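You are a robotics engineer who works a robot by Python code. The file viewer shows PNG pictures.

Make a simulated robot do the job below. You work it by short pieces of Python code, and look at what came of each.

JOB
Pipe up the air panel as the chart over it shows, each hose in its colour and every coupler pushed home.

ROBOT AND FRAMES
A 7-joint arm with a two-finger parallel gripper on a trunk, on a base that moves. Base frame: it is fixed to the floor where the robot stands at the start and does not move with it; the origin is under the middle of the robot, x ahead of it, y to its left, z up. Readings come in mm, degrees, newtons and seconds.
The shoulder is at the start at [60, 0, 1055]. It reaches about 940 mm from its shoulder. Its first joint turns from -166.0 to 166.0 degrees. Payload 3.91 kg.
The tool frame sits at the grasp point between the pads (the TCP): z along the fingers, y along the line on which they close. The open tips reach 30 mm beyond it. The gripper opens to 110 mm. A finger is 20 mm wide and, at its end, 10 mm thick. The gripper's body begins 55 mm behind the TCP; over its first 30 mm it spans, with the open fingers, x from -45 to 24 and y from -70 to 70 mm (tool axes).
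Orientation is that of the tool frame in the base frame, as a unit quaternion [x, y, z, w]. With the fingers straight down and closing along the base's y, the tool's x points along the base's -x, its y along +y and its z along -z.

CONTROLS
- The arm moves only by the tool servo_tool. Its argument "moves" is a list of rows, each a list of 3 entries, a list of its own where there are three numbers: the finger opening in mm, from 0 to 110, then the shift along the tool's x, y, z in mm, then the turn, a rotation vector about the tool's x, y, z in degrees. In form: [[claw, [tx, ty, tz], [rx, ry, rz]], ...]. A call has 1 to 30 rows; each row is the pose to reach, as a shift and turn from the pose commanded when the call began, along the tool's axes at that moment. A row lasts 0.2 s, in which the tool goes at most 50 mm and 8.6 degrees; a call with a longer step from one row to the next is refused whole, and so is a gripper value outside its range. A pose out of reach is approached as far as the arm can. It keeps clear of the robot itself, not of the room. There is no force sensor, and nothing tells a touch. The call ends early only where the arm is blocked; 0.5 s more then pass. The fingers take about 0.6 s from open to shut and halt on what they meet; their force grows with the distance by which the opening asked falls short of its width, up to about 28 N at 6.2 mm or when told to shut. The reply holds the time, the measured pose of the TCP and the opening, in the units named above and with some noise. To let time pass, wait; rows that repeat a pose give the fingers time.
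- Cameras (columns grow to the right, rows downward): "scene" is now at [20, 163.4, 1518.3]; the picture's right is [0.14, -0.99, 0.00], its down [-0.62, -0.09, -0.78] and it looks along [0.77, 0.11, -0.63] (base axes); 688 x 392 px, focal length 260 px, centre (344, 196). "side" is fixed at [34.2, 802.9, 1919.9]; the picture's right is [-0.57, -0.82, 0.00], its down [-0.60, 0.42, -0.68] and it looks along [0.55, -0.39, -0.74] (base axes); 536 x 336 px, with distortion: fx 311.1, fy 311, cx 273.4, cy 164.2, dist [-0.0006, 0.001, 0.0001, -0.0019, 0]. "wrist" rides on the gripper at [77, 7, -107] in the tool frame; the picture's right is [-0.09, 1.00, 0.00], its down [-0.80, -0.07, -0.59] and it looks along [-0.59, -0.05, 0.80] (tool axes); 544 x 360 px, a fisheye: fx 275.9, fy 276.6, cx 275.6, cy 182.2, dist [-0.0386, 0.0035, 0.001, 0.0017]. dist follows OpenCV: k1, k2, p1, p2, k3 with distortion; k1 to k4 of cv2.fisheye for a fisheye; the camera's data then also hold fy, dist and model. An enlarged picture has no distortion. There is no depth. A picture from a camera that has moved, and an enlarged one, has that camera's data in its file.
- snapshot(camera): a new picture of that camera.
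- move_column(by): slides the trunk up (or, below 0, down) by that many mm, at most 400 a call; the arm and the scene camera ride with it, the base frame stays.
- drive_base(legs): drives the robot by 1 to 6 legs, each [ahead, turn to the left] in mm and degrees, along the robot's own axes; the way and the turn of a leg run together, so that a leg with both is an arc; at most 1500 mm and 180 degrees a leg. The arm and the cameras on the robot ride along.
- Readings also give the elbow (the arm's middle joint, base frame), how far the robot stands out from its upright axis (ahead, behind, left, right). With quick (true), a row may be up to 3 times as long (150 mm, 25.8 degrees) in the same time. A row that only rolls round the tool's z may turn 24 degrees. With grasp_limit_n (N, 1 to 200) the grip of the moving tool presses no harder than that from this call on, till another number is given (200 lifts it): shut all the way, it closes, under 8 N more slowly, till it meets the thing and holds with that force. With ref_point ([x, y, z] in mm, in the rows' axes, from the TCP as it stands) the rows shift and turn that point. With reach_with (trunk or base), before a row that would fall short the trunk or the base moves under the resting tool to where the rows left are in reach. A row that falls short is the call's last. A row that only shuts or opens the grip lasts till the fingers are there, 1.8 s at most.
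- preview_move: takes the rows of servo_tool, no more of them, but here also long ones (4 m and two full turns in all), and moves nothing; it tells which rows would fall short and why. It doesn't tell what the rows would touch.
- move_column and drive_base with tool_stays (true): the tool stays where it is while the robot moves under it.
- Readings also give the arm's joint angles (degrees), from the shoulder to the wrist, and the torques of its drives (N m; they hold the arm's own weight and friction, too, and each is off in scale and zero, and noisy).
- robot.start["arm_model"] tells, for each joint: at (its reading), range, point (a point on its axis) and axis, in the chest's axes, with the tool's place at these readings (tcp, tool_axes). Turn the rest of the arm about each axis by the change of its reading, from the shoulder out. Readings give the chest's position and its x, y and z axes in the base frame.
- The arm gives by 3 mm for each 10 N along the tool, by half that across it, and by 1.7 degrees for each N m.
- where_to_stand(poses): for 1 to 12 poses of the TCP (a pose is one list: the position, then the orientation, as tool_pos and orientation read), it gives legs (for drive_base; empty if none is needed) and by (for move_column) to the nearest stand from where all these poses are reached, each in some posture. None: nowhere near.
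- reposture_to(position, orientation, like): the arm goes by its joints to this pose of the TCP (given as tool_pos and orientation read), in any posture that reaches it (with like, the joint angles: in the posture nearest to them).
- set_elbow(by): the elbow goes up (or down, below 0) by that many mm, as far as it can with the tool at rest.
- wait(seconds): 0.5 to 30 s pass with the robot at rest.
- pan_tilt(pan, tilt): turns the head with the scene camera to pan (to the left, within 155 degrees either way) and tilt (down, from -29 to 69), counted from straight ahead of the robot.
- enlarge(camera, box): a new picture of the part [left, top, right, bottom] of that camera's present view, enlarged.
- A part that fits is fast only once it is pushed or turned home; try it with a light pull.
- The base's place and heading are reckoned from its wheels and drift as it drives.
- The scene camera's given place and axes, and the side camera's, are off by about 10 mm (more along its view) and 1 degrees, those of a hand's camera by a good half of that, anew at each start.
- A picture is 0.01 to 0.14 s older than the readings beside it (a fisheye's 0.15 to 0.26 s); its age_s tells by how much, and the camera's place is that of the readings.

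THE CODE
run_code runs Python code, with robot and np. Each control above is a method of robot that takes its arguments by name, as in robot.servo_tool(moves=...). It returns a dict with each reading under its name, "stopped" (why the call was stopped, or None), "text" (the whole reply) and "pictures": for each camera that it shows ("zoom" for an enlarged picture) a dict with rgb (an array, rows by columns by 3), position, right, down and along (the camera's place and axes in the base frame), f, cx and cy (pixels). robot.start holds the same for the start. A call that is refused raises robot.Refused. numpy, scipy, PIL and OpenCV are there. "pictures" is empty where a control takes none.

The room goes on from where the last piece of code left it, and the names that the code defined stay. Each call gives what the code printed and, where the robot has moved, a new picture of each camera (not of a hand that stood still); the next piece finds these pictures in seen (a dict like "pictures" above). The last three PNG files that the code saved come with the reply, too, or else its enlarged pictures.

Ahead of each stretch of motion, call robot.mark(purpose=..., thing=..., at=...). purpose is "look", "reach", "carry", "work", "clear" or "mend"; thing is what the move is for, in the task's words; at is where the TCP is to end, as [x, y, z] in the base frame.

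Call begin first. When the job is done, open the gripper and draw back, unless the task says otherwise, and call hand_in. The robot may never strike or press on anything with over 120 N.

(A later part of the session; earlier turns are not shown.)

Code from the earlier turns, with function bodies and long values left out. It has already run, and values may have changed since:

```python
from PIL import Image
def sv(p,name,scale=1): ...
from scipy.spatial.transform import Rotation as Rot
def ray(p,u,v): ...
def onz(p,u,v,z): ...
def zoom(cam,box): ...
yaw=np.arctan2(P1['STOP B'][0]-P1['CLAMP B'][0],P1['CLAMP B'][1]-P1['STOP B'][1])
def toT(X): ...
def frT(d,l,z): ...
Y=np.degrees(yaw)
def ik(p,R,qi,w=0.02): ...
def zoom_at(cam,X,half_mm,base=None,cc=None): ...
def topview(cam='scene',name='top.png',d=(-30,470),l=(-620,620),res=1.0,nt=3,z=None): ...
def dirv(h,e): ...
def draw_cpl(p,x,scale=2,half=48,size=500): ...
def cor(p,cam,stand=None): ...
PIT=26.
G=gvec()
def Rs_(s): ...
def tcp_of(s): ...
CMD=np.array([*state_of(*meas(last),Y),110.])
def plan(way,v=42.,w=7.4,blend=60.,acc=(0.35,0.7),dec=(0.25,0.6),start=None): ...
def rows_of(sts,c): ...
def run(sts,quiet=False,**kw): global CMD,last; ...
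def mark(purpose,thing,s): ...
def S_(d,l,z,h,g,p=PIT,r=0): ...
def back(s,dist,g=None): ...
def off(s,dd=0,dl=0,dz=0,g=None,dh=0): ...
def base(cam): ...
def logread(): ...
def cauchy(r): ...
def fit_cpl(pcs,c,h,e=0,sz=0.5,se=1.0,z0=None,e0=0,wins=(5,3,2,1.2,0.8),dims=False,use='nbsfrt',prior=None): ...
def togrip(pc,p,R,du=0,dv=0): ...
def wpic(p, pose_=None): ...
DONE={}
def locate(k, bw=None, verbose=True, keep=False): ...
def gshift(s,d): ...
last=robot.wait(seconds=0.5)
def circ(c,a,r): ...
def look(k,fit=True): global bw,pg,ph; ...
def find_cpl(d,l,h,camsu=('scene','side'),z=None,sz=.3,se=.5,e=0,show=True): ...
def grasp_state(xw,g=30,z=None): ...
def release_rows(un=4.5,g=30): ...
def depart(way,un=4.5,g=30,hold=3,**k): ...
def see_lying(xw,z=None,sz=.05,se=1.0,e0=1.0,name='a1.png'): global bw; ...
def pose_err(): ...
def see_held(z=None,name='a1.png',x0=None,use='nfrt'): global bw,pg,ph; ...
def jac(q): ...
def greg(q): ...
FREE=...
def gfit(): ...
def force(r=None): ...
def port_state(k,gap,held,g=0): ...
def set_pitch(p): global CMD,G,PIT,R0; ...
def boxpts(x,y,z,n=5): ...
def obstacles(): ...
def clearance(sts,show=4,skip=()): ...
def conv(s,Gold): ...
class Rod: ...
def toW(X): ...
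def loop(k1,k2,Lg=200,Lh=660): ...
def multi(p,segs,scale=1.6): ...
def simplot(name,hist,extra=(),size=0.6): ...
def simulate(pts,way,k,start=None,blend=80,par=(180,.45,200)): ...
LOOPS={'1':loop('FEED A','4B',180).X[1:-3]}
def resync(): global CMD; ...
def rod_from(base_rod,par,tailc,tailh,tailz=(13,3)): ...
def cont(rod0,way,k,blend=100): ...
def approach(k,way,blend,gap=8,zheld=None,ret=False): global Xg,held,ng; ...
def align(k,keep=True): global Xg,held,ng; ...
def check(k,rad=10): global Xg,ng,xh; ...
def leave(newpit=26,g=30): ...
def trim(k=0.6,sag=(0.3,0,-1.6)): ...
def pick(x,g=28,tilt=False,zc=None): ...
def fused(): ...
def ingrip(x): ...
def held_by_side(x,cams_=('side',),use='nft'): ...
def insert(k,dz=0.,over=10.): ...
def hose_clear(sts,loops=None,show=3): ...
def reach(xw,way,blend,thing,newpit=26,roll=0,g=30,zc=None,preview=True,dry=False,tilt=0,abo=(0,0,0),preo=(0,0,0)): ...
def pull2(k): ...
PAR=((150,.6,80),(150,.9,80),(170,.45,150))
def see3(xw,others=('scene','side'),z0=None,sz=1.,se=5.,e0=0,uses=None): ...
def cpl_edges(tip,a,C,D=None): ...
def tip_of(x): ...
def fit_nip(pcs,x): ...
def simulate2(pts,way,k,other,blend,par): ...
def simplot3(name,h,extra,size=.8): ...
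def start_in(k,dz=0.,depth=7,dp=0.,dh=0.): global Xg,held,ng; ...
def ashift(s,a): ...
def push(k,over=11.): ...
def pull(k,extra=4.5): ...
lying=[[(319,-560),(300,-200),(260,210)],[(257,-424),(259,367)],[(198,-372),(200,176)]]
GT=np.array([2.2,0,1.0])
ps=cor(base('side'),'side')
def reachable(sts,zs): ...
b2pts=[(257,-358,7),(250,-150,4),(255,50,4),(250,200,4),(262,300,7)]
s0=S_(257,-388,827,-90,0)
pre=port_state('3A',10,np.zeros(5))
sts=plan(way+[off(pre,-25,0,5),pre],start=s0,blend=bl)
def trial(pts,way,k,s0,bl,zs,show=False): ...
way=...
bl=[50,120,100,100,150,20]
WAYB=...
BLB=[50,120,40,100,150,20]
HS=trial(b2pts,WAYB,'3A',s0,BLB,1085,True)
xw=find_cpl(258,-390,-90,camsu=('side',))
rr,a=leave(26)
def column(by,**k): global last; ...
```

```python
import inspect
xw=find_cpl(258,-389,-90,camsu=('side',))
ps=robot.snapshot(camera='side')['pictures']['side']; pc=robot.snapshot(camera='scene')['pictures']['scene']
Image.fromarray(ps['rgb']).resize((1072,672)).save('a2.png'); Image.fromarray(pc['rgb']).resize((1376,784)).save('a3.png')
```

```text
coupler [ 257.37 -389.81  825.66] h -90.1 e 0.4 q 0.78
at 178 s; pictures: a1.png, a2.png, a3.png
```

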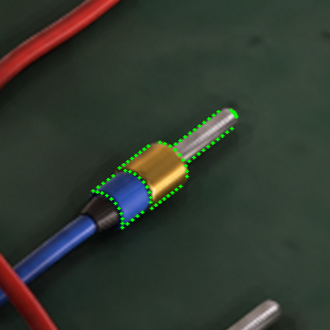

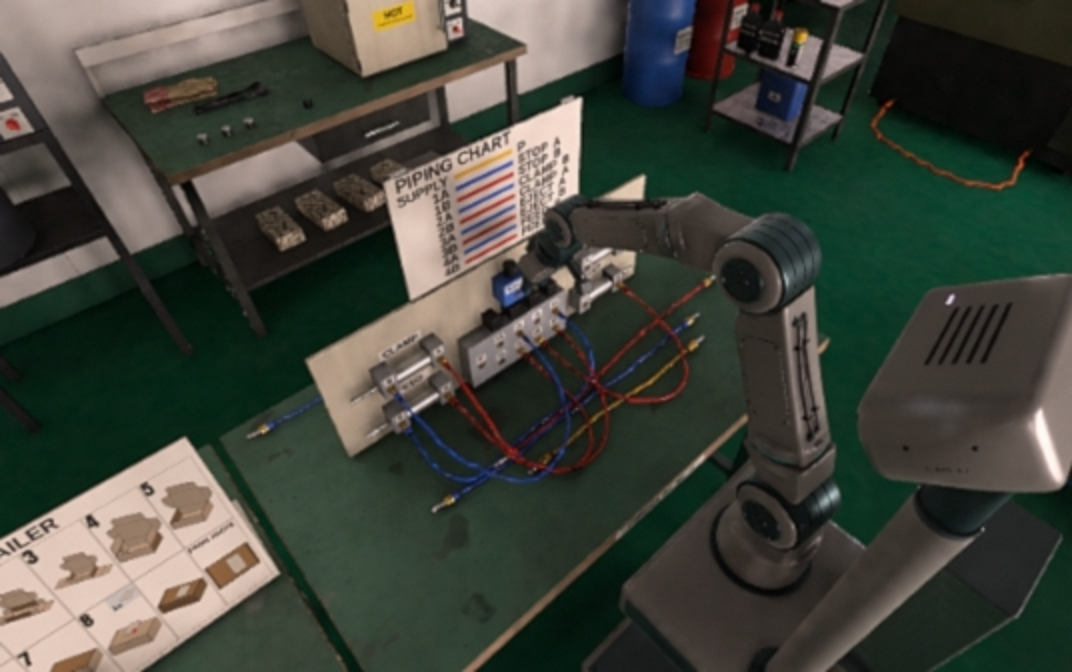

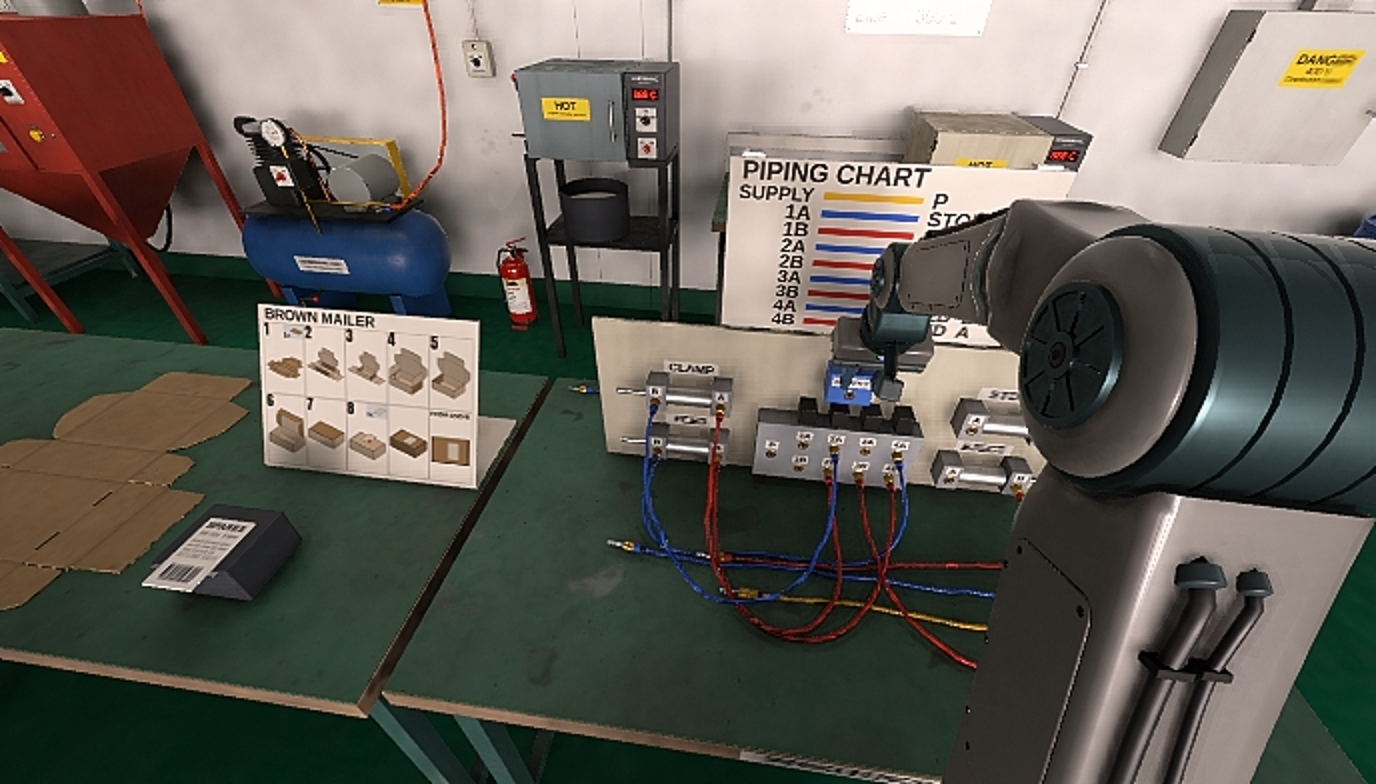

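```python
topview('side','a1.png',d=(-30,470),l=(-620,420),res=0.8)
g=30
tgt=grasp_state(xw,g); pre=back(tgt,42,g); ab=back(tgt,110,g)
print(toT(CMD[:3]),toT(tgt[:3]),toT(pre[:3]),toT(ab[:3]),tgt[3:])
via=S_(300,-150,1100,-30,g)
sts=plan([via,ab,pre],blend=[120,50]); clearance(list(sts)+[tgt],4); hose_clear(list(sts)+[tgt])
al=list(sts[::max(1,len(sts)//20)])+[pre,tgt]; print(robot.preview_move(moves=rows_of(al,CMD))['text'][:400])
print(len(sts)); print(WAYB,BLB)
```

```text
[ 381.84    1.91 1106.87] [ 257.37 -387.61  826.  ] [ 257.39 -369.19  863.75] [ 257.43 -339.38  924.87] [-82.94  26.     0.    30.  ]
clear [((50.9, 0), ('finger', 'supply')), ((64.9, 16), ('body', 'cplEJECT B')), ((89.5, 0), ('finger', 'chart')), ((93.7, 0), ('bulge', 'chart'))] of 17
hoses [((21.3, 16), ('body', '4')), ((36.6, 14), ('finger', '4')), ((52.4, 16), ('cam', '4'))]
every row is in reach
16
[array([ 717.53, -187.2 ,  865.  ,  -82.87,   30.  ,    0.  ,    0.  ]), array([ 736.15, -376.35, 1060.  ,  -84.87,   62.  ,    0.  ,    0.  ]), array([ 571.18, -306.29, 1590.  ,  -77.87,   85.  ,    0.  ,    0.  ]), array([ 638.15, -197.13, 1560.  ,  -47.87,   80.  ,    0.  ,    0.  ]), array([ 722.46,   95.6 , 1230.  ,    7.13,   45.  ,    0.  ,    0.  ])] [50, 120, 40, 100, 150, 20]
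at 178 s; pictures: scene, wrist, side, a1.png
```

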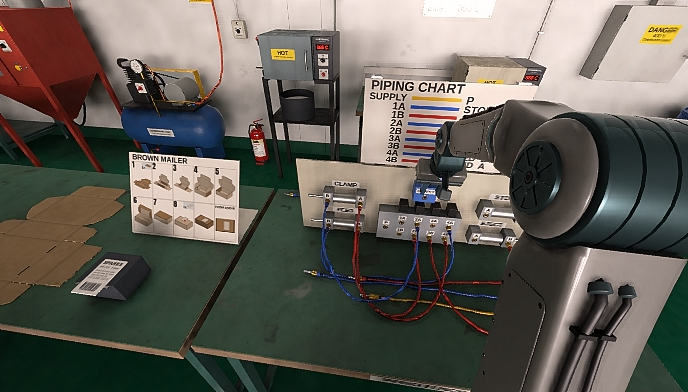

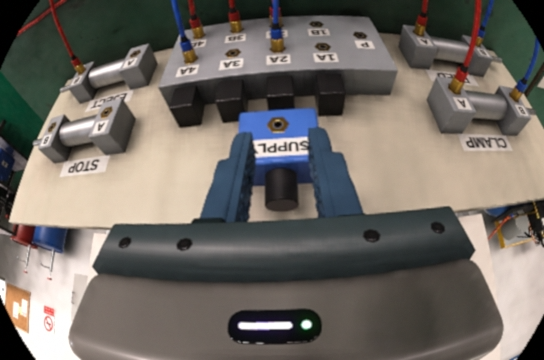

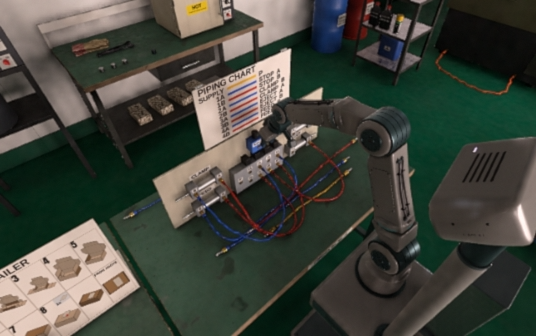

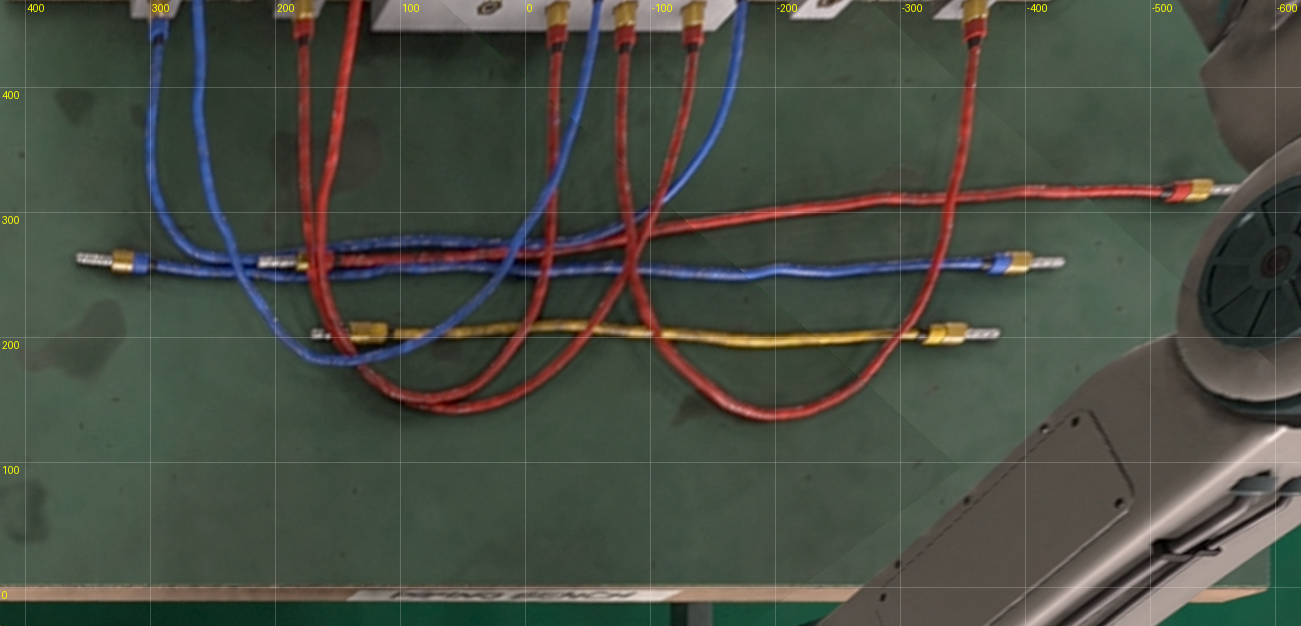

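```python
a=zoom_at('scene',frT(255,150,830),130); b=zoom_at('side',frT(255,150,830),130)
sv(a,'a1.png',1.4); sv(b,'a2.png',1.4)
```

```text
at 178 s; pictures: a1.png, a2.png
```

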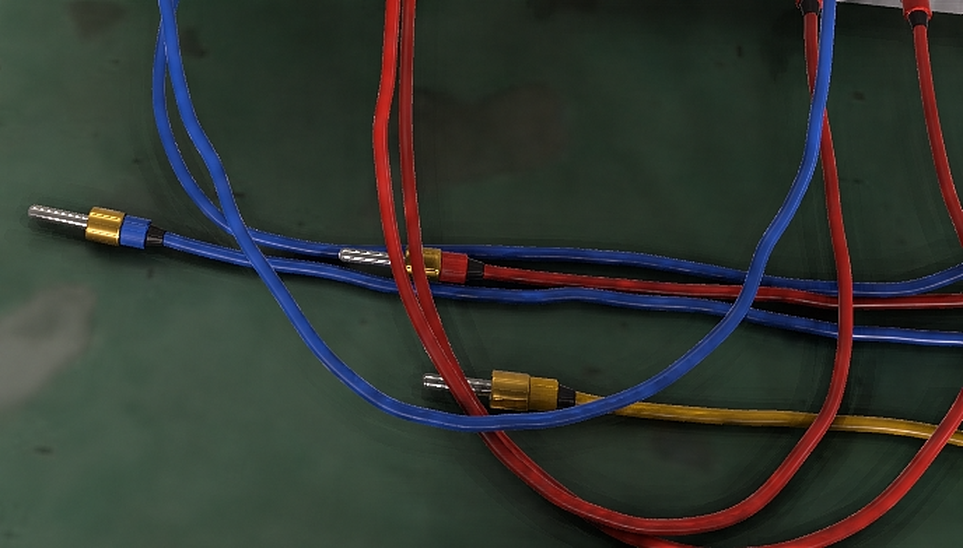

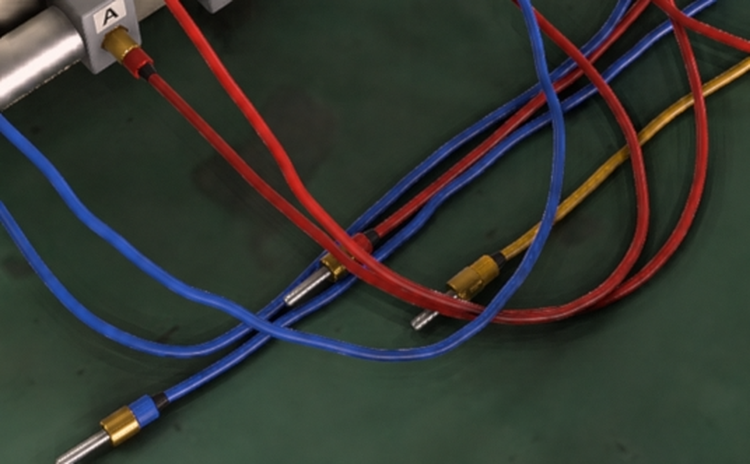

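```python
mark('reach','blue hose for 3A - EJECT A',tgt); r=run(list(sts)+[pre]*3); FREE.append((r['joint angles'],r['joint torques'])); trim(.4)
x,x2=see3(xw,others=(),se=2)
print(last['chest position'])
```

```text
t 181.8 stop None at [ 256.57 -366.84  860.59] hpr [-89.91  26.12  -0.09] err [-0.82  2.35 -3.16] [ 0.16  0.12 -0.09] w 30.2 q [11.3, 48.0, -27.4, 98.9, -7.1, 23.9, 68.3]
trim [-1.68  1.96 -1.52  0.11  0.12 -0.04]
wrist [ 255.69 -389.69  827.  ] -91.0 0.8 0.96
[146.2, 257.5, 1084.5]
at 182 s; pictures: scene, wrist, side, a1.png
```

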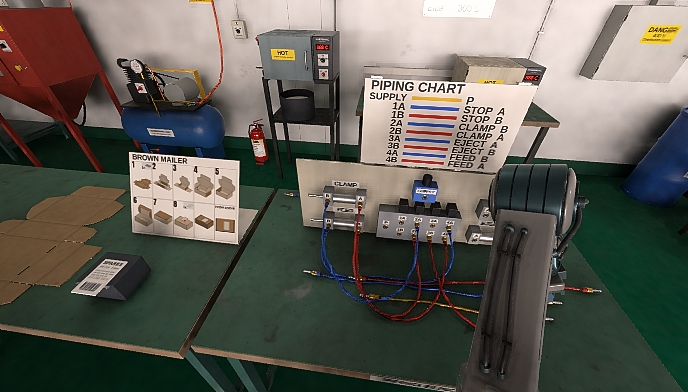

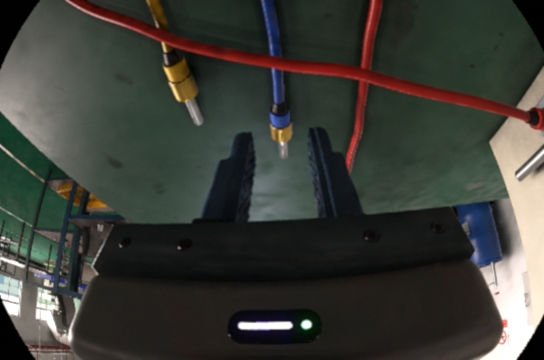

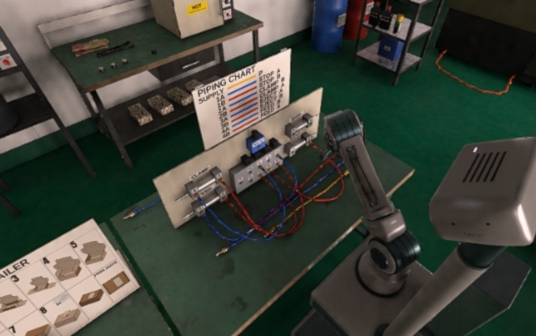

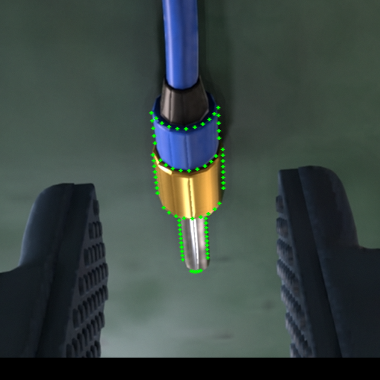

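```python
print(GT)
r=pick(x,g=26); held=see_held(z=min(ingrip(x)[2],1.6)); print(ingrip(x))
```

```text
[2.2 0.  1. ]
t 183.9 stop None at [ 258.67 -387.22  826.34] hpr [-90.97  25.95  -0.  ] err [2.66 0.9  1.04] [ 0.   -0.05 -0.  ] w 13.3 q [14.3, 53.2, -26.2, 95.2, -5.9, 22.3, 68.0]
held [ 3.64 -0.01  0.53  1.23  1.9 ] 0.98 tip [38.91  0.75  1.7 ]
[ 2.55 -1.87  0.53]
at 184 s; pictures: scene, wrist, side, a1.png
```

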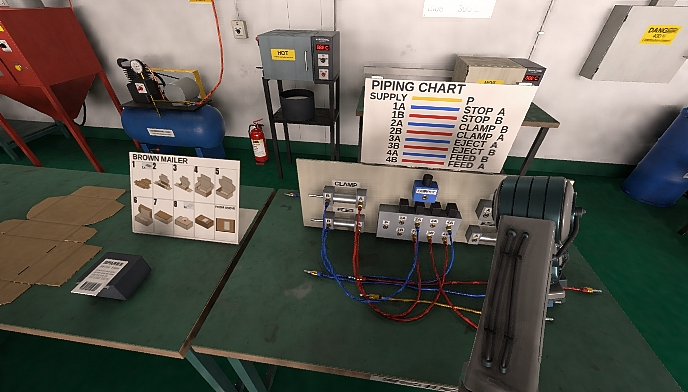

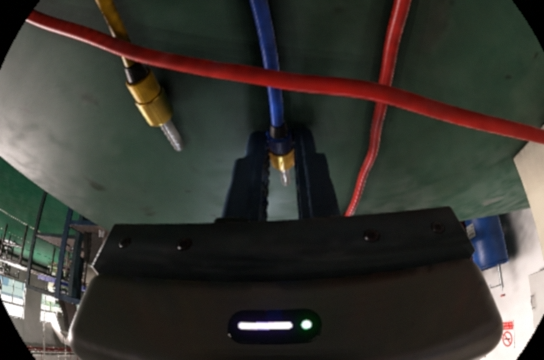

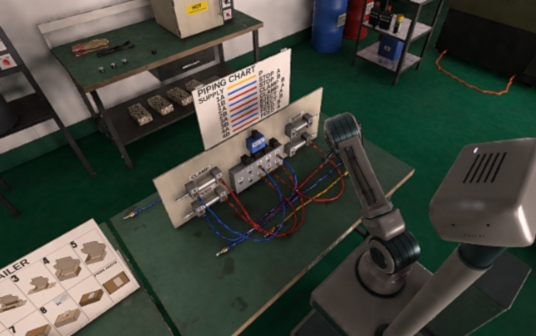

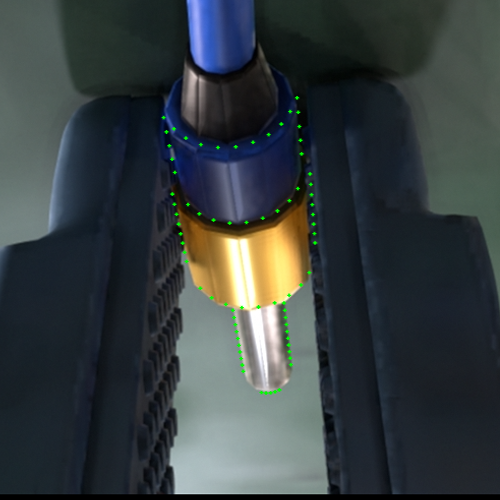

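```python
sts=plan(WAYB[:3],blend=BLB[:2]); 
for i,s in enumerate(sts): print(i,toT(s[:3]).round(0),s[3:6].round(0))
print(robot.preview_move(moves=rows_of(list(sts),CMD))['text'][:300])
mid=S_(247,-610,975,-91,0,48)
s1=plan([WAYB[0],mid],blend=[50],v=36)
mark('carry','blue hose to port 3A',port_state('3A',8,held)); r=run(s1)
topview('side','a1.png',d=(-30,470),l=(-620,420),res=0.8)
```

```text
0 [ 255. -402.  830.] [-84.  26.   0.]
1 [ 254. -430.  840.] [-83.  27.   0.]
2 [ 252. -469.  855.] [-83.  29.   0.]
3 [ 250. -506.  876.] [-83.  32.   0.]
4 [ 249. -538.  904.] [-83.  36.   0.]
5 [ 248. -569.  936.] [-84.  42.   0.]
6 [ 247. -600.  967.] [-84.  47.   0.]
7 [ 246. -629. 1000.] [-84.  52.   0.]
8 [ 242. -652. 1037.] [-84.  57.   0.]
9 [ 235. -667. 1077.] [-84.  61.   0.]
10 [ 227. -674. 1118.] [-84.  64.   0.]
11 [ 216. -673. 1159.] [-84.  66.   0.]
12 [ 204. -666. 1199.] [-83.  68.   0.]
13 [ 193. -660. 1238.] [-83.  70.   0.]
14 [ 181. -653. 1278.] [-82.  71.   0.]
15 [ 170. -646. 1318.] [-81.  73.   0.]
16 [ 158. -639. 1358.] [-81.  75.   0.]
17 [ 146. -633. 1397.] [-80.  77.   0.]
18 [ 135. -626. 1437.] [-80.  78.   0.]
19 [ 123. -619. 1477.] [-79.  80.   0.]
20 [ 112. -612. 1516.] [-79.  82.   0.]
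21 [ 100. -606. 1556.] [-78.  84.   0.]
22 [  93. -602. 1580.] [-78.  85.   0.]
23 [  90. -600. 1590.] [-78.  85.   0.]
every row is in reach
t 186.4 stop None at [ 249.49 -609.81  973.01] hpr [-90.82  47.99   0.21] err [ 2.49  0.19 -1.99] [ 0.18 -0.01  0.21] w 13.3 q [24.7, 57.4, -37.4, 71.7, -13.6, 25.2, 64.1]
at 187 s; pictures: scene, wrist, side, a1.png
```

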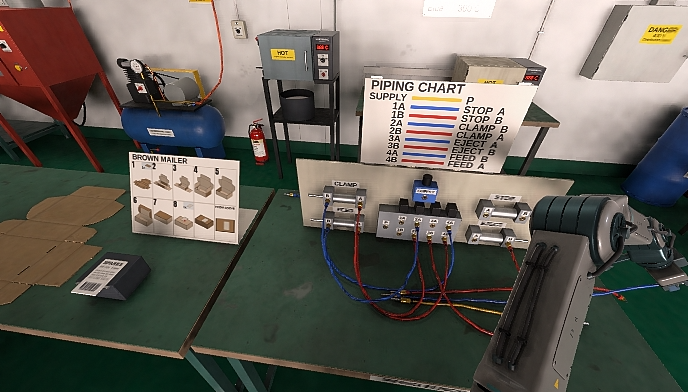

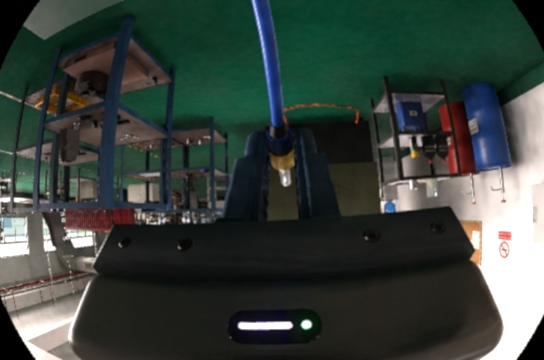

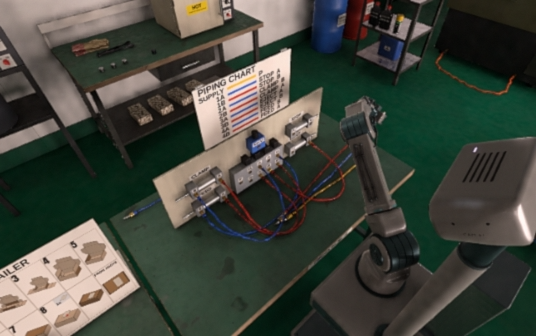

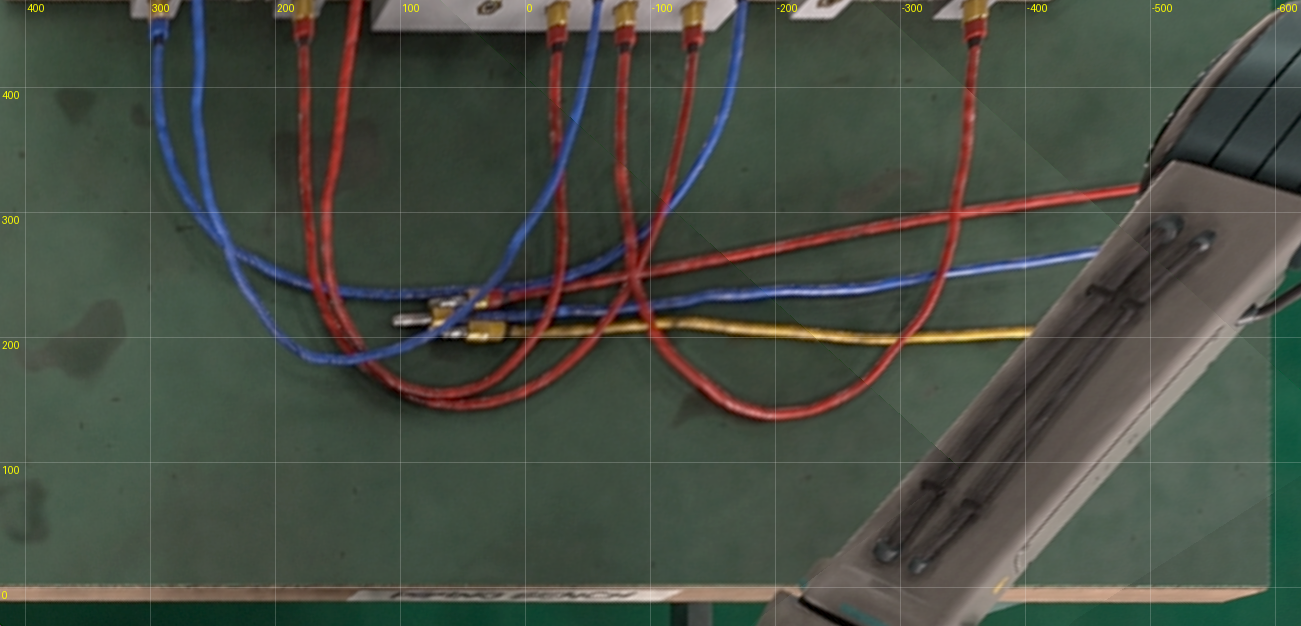

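```python
a=zoom_at('scene',frT(220,40,830),90); b=zoom_at('side',frT(220,40,830),90)
sv(a,'a1.png',1.4); sv(b,'a2.png',1.4)
c=zoom('scene',[540,230,688,340]); sv(c,'a3.png',1.4)
```

```text
at 187 s; pictures: a1.png, a2.png, a3.png
```

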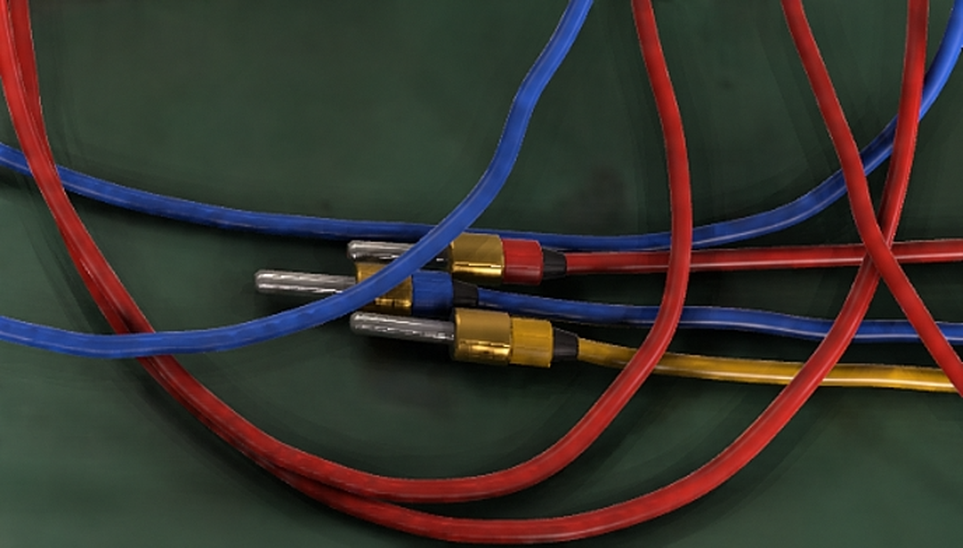

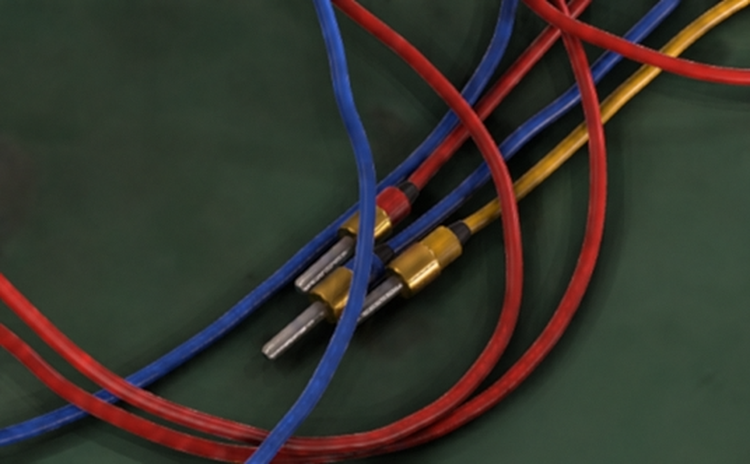

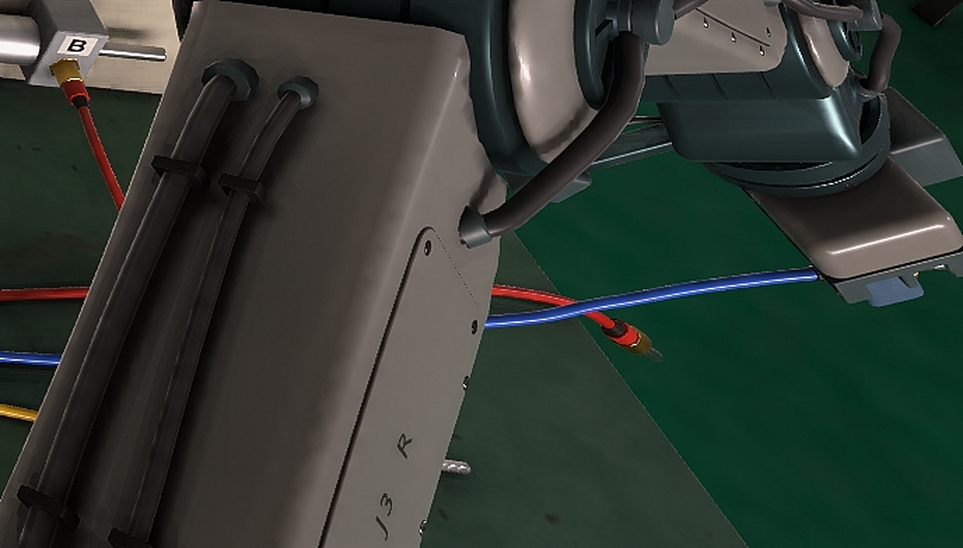

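```python
dn=S_(250,-540,827.2,-90,0,26)
way=[S_(248,-628,910,-90,0,38),S_(250,-620,846,-90,0,28),dn]
sts=plan(way,blend=[40,35],v=26)
for i,s in enumerate(sts): print(i,toT(s[:3]).round(0),s[3:6].round(0))
t=robot.preview_move(moves=rows_of(list(sts),CMD))['text']; print(t[:200])
if 'every row' in t:
    mark('mend','lay the blue hose back, its tail is caught on the red and yellow ones',dn); r=run(list(sts)+[dn])
    topview('side','a1.png',d=(-30,470),l=(-620,420),res=0.8)
```

```text
0 [ 247. -612.  966.] [-84.  47.   0.]
1 [ 247. -617.  949.] [-83.  44.   0.]
2 [ 248. -623.  923.] [-83.  40.   0.]
3 [ 248. -625.  897.] [-83.  36.   0.]
4 [ 249. -623.  870.] [-83.  32.   0.]
5 [ 250. -609.  848.] [-83.  29.   0.]
6 [ 250. -585.  838.] [-83.  27.   0.]
7 [ 250. -561.  832.] [-83.  27.   0.]
8 [ 250. -546.  829.] [-83.  26.   0.]
9 [ 250. -540.  827.] [-83.  26.   0.]
every row is in reach
t 189.2 stop None at [ 252.97 -540.17  826.71] hpr [-89.89  26.2   -0.02] err [ 2.97 -0.17 -0.49] [ 0.11  0.2  -0.02] w 13.3 q [34.0, 61.9, -19.4, 71.4, -5.1, 30.6, 53.4]
at 189 s; pictures: scene, wrist, side, a1.png
```

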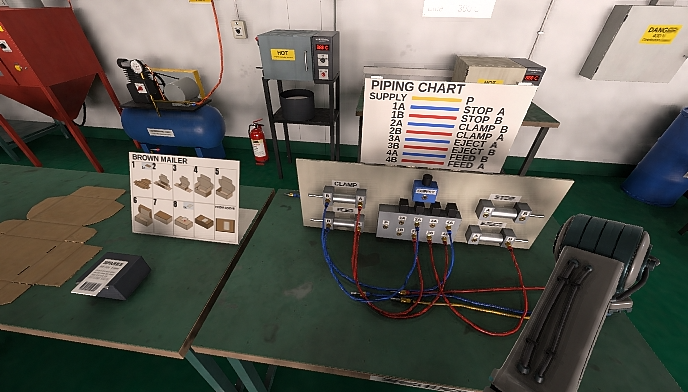

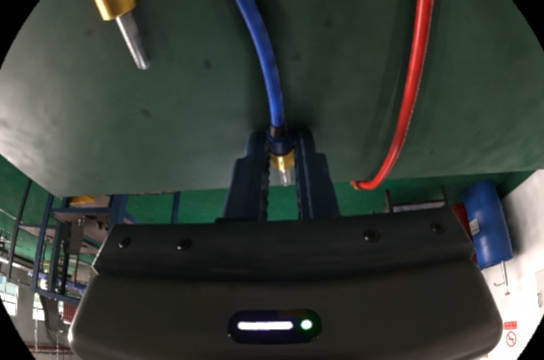

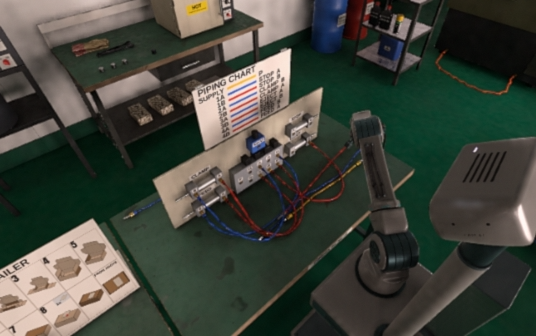

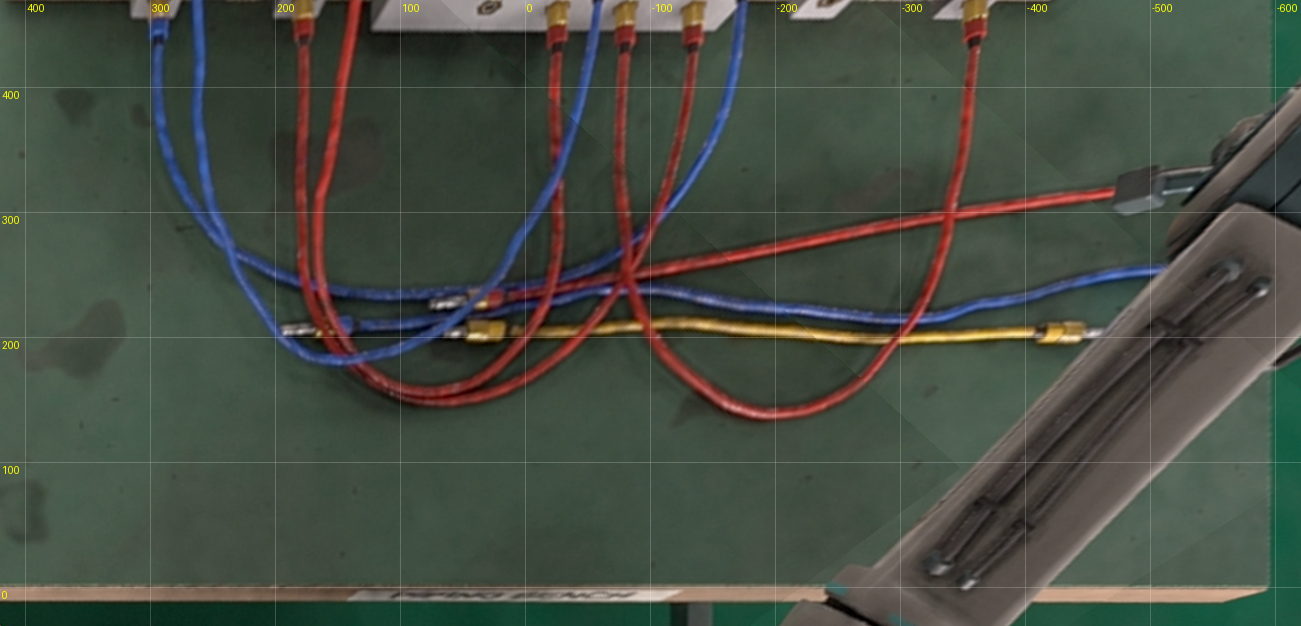

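```python
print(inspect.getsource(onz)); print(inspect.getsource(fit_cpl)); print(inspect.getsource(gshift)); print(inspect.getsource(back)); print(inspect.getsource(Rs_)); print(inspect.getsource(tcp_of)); print(G,PIT)
cR=cor(c,'scene')
for z in (820,810,800,790,780,770):
    print(z,[toT(onz(cR,np.array(u)/1.4,z)).round(0) for u in ((560,300),(610,327),(630,338),(660,358))])
w=zoom('wrist',[320,150,420,220]); sv(w,'a1.png',1.5)
```

```text
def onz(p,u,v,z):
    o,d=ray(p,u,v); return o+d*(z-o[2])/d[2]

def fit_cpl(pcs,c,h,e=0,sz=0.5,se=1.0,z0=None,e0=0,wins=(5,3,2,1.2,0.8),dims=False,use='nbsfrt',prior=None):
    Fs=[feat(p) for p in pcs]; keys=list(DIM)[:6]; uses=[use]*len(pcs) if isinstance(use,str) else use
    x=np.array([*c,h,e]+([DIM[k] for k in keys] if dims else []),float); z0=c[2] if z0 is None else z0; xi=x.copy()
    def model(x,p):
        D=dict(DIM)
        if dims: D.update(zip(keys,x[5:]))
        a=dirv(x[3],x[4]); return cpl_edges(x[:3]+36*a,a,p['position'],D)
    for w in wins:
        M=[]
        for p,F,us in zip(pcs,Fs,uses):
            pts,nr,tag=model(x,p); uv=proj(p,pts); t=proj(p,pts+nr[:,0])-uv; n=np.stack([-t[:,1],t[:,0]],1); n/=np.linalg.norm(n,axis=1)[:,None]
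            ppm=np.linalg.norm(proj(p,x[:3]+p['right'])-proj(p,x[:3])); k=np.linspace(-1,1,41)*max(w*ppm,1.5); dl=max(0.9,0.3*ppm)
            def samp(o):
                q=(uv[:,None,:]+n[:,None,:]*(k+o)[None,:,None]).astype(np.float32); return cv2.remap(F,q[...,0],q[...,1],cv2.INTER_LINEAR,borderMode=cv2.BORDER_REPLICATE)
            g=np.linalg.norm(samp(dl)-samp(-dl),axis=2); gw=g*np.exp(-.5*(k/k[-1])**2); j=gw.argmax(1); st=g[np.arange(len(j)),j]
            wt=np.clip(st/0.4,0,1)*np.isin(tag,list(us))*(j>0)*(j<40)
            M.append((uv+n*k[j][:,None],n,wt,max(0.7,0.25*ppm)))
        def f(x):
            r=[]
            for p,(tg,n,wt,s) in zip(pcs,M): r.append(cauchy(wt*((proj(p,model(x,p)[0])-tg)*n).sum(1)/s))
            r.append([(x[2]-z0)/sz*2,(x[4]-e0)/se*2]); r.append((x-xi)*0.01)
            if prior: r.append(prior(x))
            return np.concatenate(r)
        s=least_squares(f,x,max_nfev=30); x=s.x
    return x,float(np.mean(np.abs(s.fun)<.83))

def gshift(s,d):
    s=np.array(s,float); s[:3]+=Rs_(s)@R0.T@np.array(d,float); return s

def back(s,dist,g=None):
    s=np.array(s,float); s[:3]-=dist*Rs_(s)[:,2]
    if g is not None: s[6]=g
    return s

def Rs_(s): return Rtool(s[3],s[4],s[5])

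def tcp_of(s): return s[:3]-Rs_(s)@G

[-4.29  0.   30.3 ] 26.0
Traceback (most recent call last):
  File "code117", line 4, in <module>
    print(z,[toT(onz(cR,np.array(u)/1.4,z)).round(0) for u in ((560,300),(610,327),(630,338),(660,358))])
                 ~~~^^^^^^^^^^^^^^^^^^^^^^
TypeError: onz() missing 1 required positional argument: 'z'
at 189 s; pictures: none, as the robot has not moved
```

```python
for z in (820,810,800,790,780,770):
    print(z,[toT(onz(cR,u[0]/1.4,u[1]/1.4,z)).round(0) for u in ((560,300),(610,327),(630,338),(660,358))])
w=zoom('wrist',[320,150,420,220]); sv(w,'a1.png',1.5)
pw=cor(wpic(w),'wrist')
print(w['rgb'].shape)
```

```text
820 [array([ 327., -596.,  820.]), array([ 311., -615.,  820.]), array([ 305., -622.,  820.]), array([ 292., -631.,  820.])]
810 [array([ 335., -607.,  810.]), array([ 319., -625.,  810.]), array([ 312., -633.,  810.]), array([ 300., -642.,  810.])]
800 [array([ 343., -617.,  800.]), array([ 326., -636.,  800.]), array([ 319., -644.,  800.]), array([ 307., -653.,  800.])]
790 [array([ 350., -628.,  790.]), array([ 334., -647.,  790.]), array([ 327., -655.,  790.]), array([ 314., -664.,  790.])]
780 [array([ 358., -639.,  780.]), array([ 341., -658.,  780.]), array([ 334., -666.,  780.]), array([ 322., -675.,  780.])]
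770 [array([ 366., -649.,  770.]), array([ 349., -669.,  770.]), array([ 342., -677.,  770.]), array([ 329., -686.,  770.])]
(544, 544, 3)
at 189 s; pictures: a1.png
```

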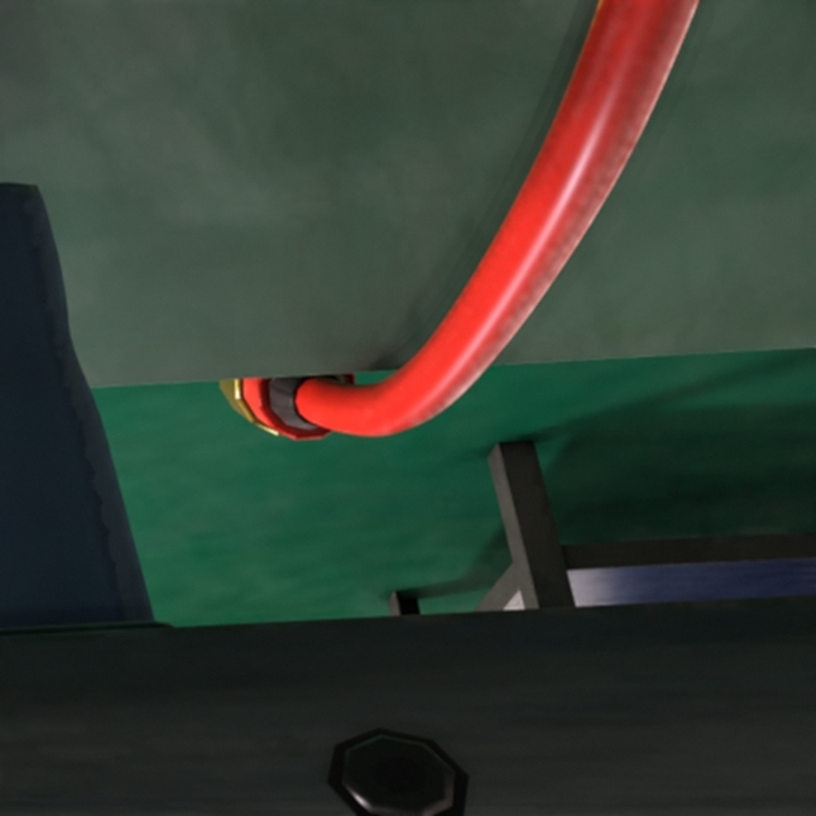

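```python
def tri2(obs):
    A=np.zeros((3,3)); b=np.zeros(3); rs=[]
    for p,u,v in obs:
        o,d=ray(p,u,v); d=d/np.linalg.norm(d); M=np.eye(3)-np.outer(d,d); A+=M; b+=M@o; rs.append((o,M))
    X=np.linalg.solve(A,b); return X,[round(float(np.linalg.norm(M@(X-o))),1) for o,M in rs]
X,e=tri2([(pw,311/1.5,403/1.5),(cR,606/1.4,323/1.4)]); print(toT(X),e, toT(pw['position']))
Image.fromarray(c['rgb']).crop((400,190,500,280)).resize((900,810),Image.LANCZOS).save('a1.png')
for e0 in (-35,-45,-55):
    x0=X+24*dirv(Y-88,e0)
    xr,q=fit_cpl([cR],x0,Y-88,e0,sz=1,se=8,e0=e0,wins=(4,3,2,1.2,.8),use='nbsfret',prior=lambda x:[(x[3]-(Y-88))/2.]); print(toT(xr[:3]),xr[3]-Y,xr[4],q)
Image.fromarray(np.hstack([draw_cpl(p,xr,size=400,half=45) for p in (cR,pw)])).save('a2.png')
```

```text
[ 318.93 -621.97  812.41] [0.4, 0.4] [ 256.09 -406.28  917.25]
[ 319.85 -645.29  798.65] -85.76702595066429 -32.98890093284752 0.8953488372093024
[ 320.41 -645.54  795.44] -88.5320009132436 -42.19258031466748 0.8255813953488372
[ 318.24 -633.93  792.74] -87.94447072691504 -59.47657888648067 0.9186046511627907
at 189 s; pictures: a1.png, a2.png
```

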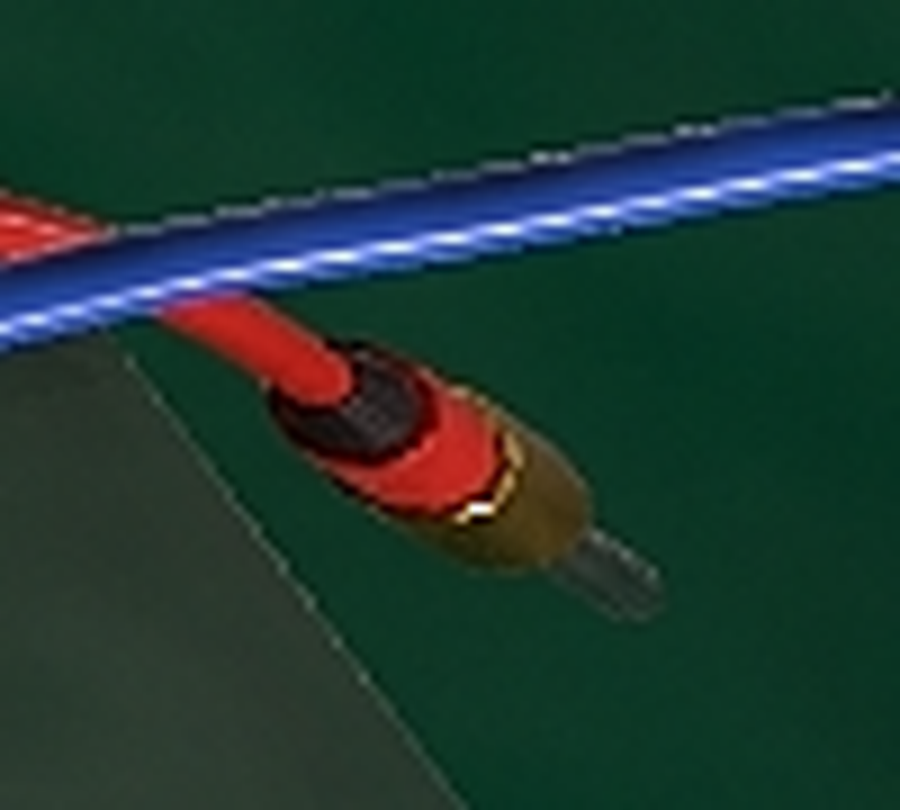

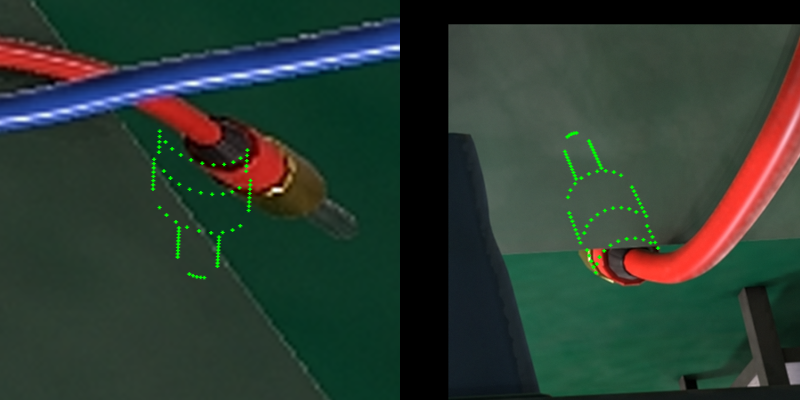

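```python
x0=X+24*dirv(Y-87,-32)
xr,q=fit_cpl([cR],x0,Y-87,-32,sz=1,se=8,e0=-32,wins=(3,2,1.2,.8),use='nbsfret',prior=lambda x:[(x[3]-(Y-87))/2.]); print(toT(xr[:3]),xr[3]-Y,xr[4],q)
Image.fromarray(np.hstack([draw_cpl(p,xr,size=400,half=45) for p in (cR,pw)])).save('a2.png')
for p in (-7,0,5,10,15):
    s=np.array([*xr[:3],xr[3],p,0,40]); t_=gshift(s,-GT); pre_=back(t_,45); 
    print(p,robot.preview_move(moves=rows_of([back(CMD,50),pre_,t_],CMD))['text'][:330])
```

```text
[ 319.12 -644.07  799.7 ] -85.78444838548099 -32.855749555167 0.8953488372093024
-7 would fall short: row 2, 3 (row 2: the arm is stretched; short by 84.0 mm and 17.0 degrees; no clear posture reaches the last pose from here; with reach_with the robot looks for a place from which the rows are in reach)
0 would fall short: row 2, 3 (row 2: the arm is stretched; short by 70.0 mm and 12.0 degrees; no clear posture reaches the last pose from here; it does with the base 450.0 mm ahead and 0.0 to the left; with reach_with the robot looks for a place from which the rows are in reach)
5 would fall short: row 2, 3 (row 2: the arm is stretched; short by 59.0 mm and 8.0 degrees; no clear posture reaches the last pose from here; it does with the base 300.0 mm ahead and 0.0 to the left; with reach_with the robot looks for a place from which the rows are in reach)
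10 would fall short: row 2, 3 (row 2: the arm is stretched; short by 49.0 mm and 6.0 degrees; no clear posture reaches the last pose from here; it does with the base 300.0 mm ahead and 0.0 to the left; with reach_with the robot looks for a place from which the rows are in reach)
15 would fall short: row 2, 3 (row 2: the arm is stretched; short by 36.0 mm and 3.0 degrees; no clear posture reaches the last pose from here; it does with the base 200.0 mm ahead and 0.0 to the left; with reach_with the robot looks for a place from which the rows are in reach)
at 189 s; pictures: scene, wrist, side, a2.png
```

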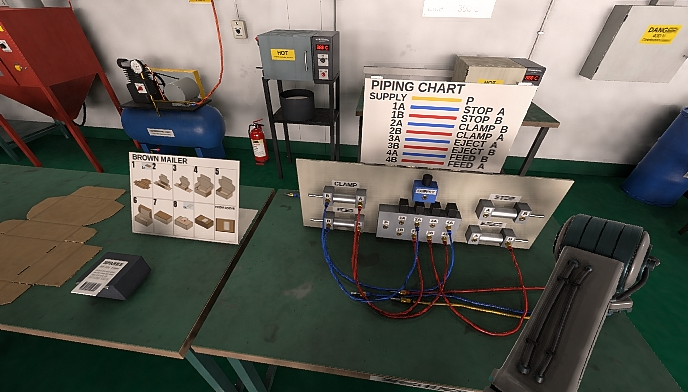

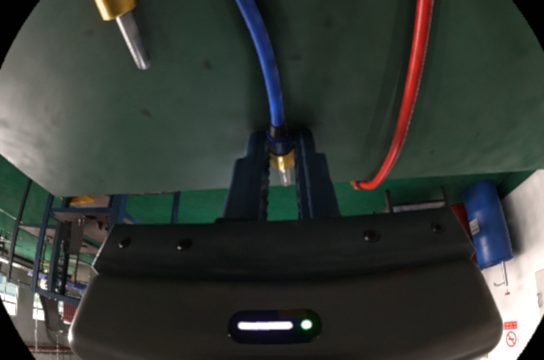

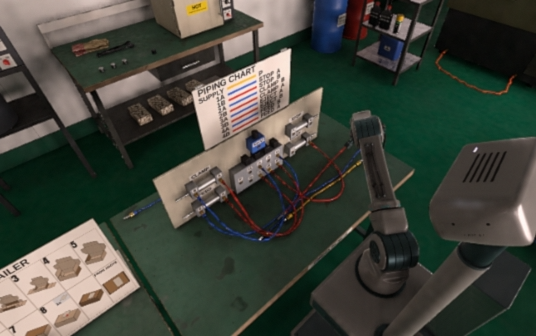

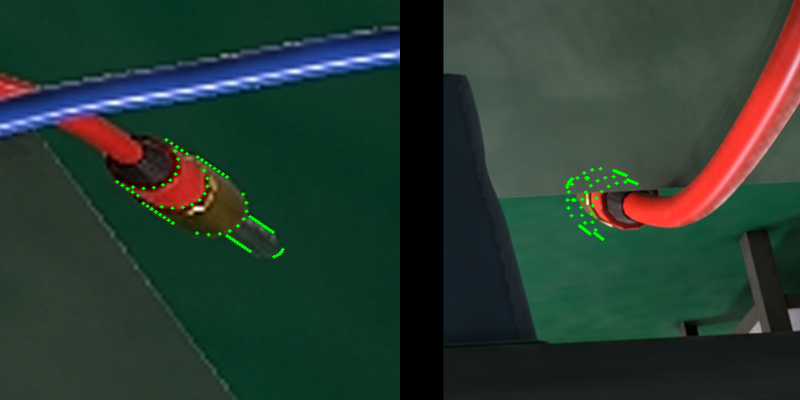

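```python
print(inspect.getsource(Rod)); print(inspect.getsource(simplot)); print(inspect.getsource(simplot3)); print(PAR); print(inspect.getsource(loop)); print(LOOPS.keys())
for j in robot.start['arm_model']['joints'] if isinstance(robot.start['arm_model'],dict) and 'joints' in robot.start['arm_model'] else []: print(j)
xy=find_cpl(203,-437,-90,camsu=('side',))
```

```text
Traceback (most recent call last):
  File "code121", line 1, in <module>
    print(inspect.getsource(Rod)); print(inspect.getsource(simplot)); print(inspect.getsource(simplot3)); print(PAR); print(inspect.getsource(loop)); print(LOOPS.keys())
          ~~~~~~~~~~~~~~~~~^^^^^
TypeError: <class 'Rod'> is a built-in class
at 189 s; pictures: none, as the robot has not moved
```

```python
print(PAR); print(LOOPS.keys())
print(robot.start['arm_model'])
xy=find_cpl(203,-437,-90,camsu=('side',))
```

```text
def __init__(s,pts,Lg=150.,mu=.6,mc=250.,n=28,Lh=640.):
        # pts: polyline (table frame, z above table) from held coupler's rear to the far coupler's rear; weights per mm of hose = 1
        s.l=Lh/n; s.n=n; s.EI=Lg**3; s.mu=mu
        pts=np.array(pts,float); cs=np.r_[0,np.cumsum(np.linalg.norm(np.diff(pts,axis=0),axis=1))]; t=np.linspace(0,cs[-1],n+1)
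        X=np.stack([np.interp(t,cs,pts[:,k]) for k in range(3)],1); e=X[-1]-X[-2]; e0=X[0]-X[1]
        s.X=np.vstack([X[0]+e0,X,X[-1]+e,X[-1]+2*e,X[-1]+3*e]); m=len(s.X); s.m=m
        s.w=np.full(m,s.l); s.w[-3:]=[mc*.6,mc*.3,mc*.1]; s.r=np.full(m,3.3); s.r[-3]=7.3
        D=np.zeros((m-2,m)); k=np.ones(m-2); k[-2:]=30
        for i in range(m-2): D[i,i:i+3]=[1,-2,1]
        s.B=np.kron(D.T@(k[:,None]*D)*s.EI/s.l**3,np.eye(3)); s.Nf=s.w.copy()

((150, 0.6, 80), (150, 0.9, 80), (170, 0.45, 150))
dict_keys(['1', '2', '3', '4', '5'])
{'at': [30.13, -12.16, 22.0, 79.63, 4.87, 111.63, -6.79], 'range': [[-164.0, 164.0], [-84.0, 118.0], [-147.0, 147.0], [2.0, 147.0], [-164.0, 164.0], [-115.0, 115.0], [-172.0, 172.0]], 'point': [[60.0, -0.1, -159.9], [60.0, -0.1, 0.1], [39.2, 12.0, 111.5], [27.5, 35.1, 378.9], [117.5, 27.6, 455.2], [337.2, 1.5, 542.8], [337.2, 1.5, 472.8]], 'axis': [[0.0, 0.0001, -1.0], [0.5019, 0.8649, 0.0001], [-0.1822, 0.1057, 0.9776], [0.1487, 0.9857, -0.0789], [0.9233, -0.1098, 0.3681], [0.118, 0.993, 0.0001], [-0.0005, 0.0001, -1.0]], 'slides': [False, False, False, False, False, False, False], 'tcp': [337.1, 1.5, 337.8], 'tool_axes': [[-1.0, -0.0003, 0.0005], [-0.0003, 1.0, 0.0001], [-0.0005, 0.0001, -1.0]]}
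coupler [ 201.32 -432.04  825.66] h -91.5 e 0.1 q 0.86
at 189 s; pictures: a1.png
```

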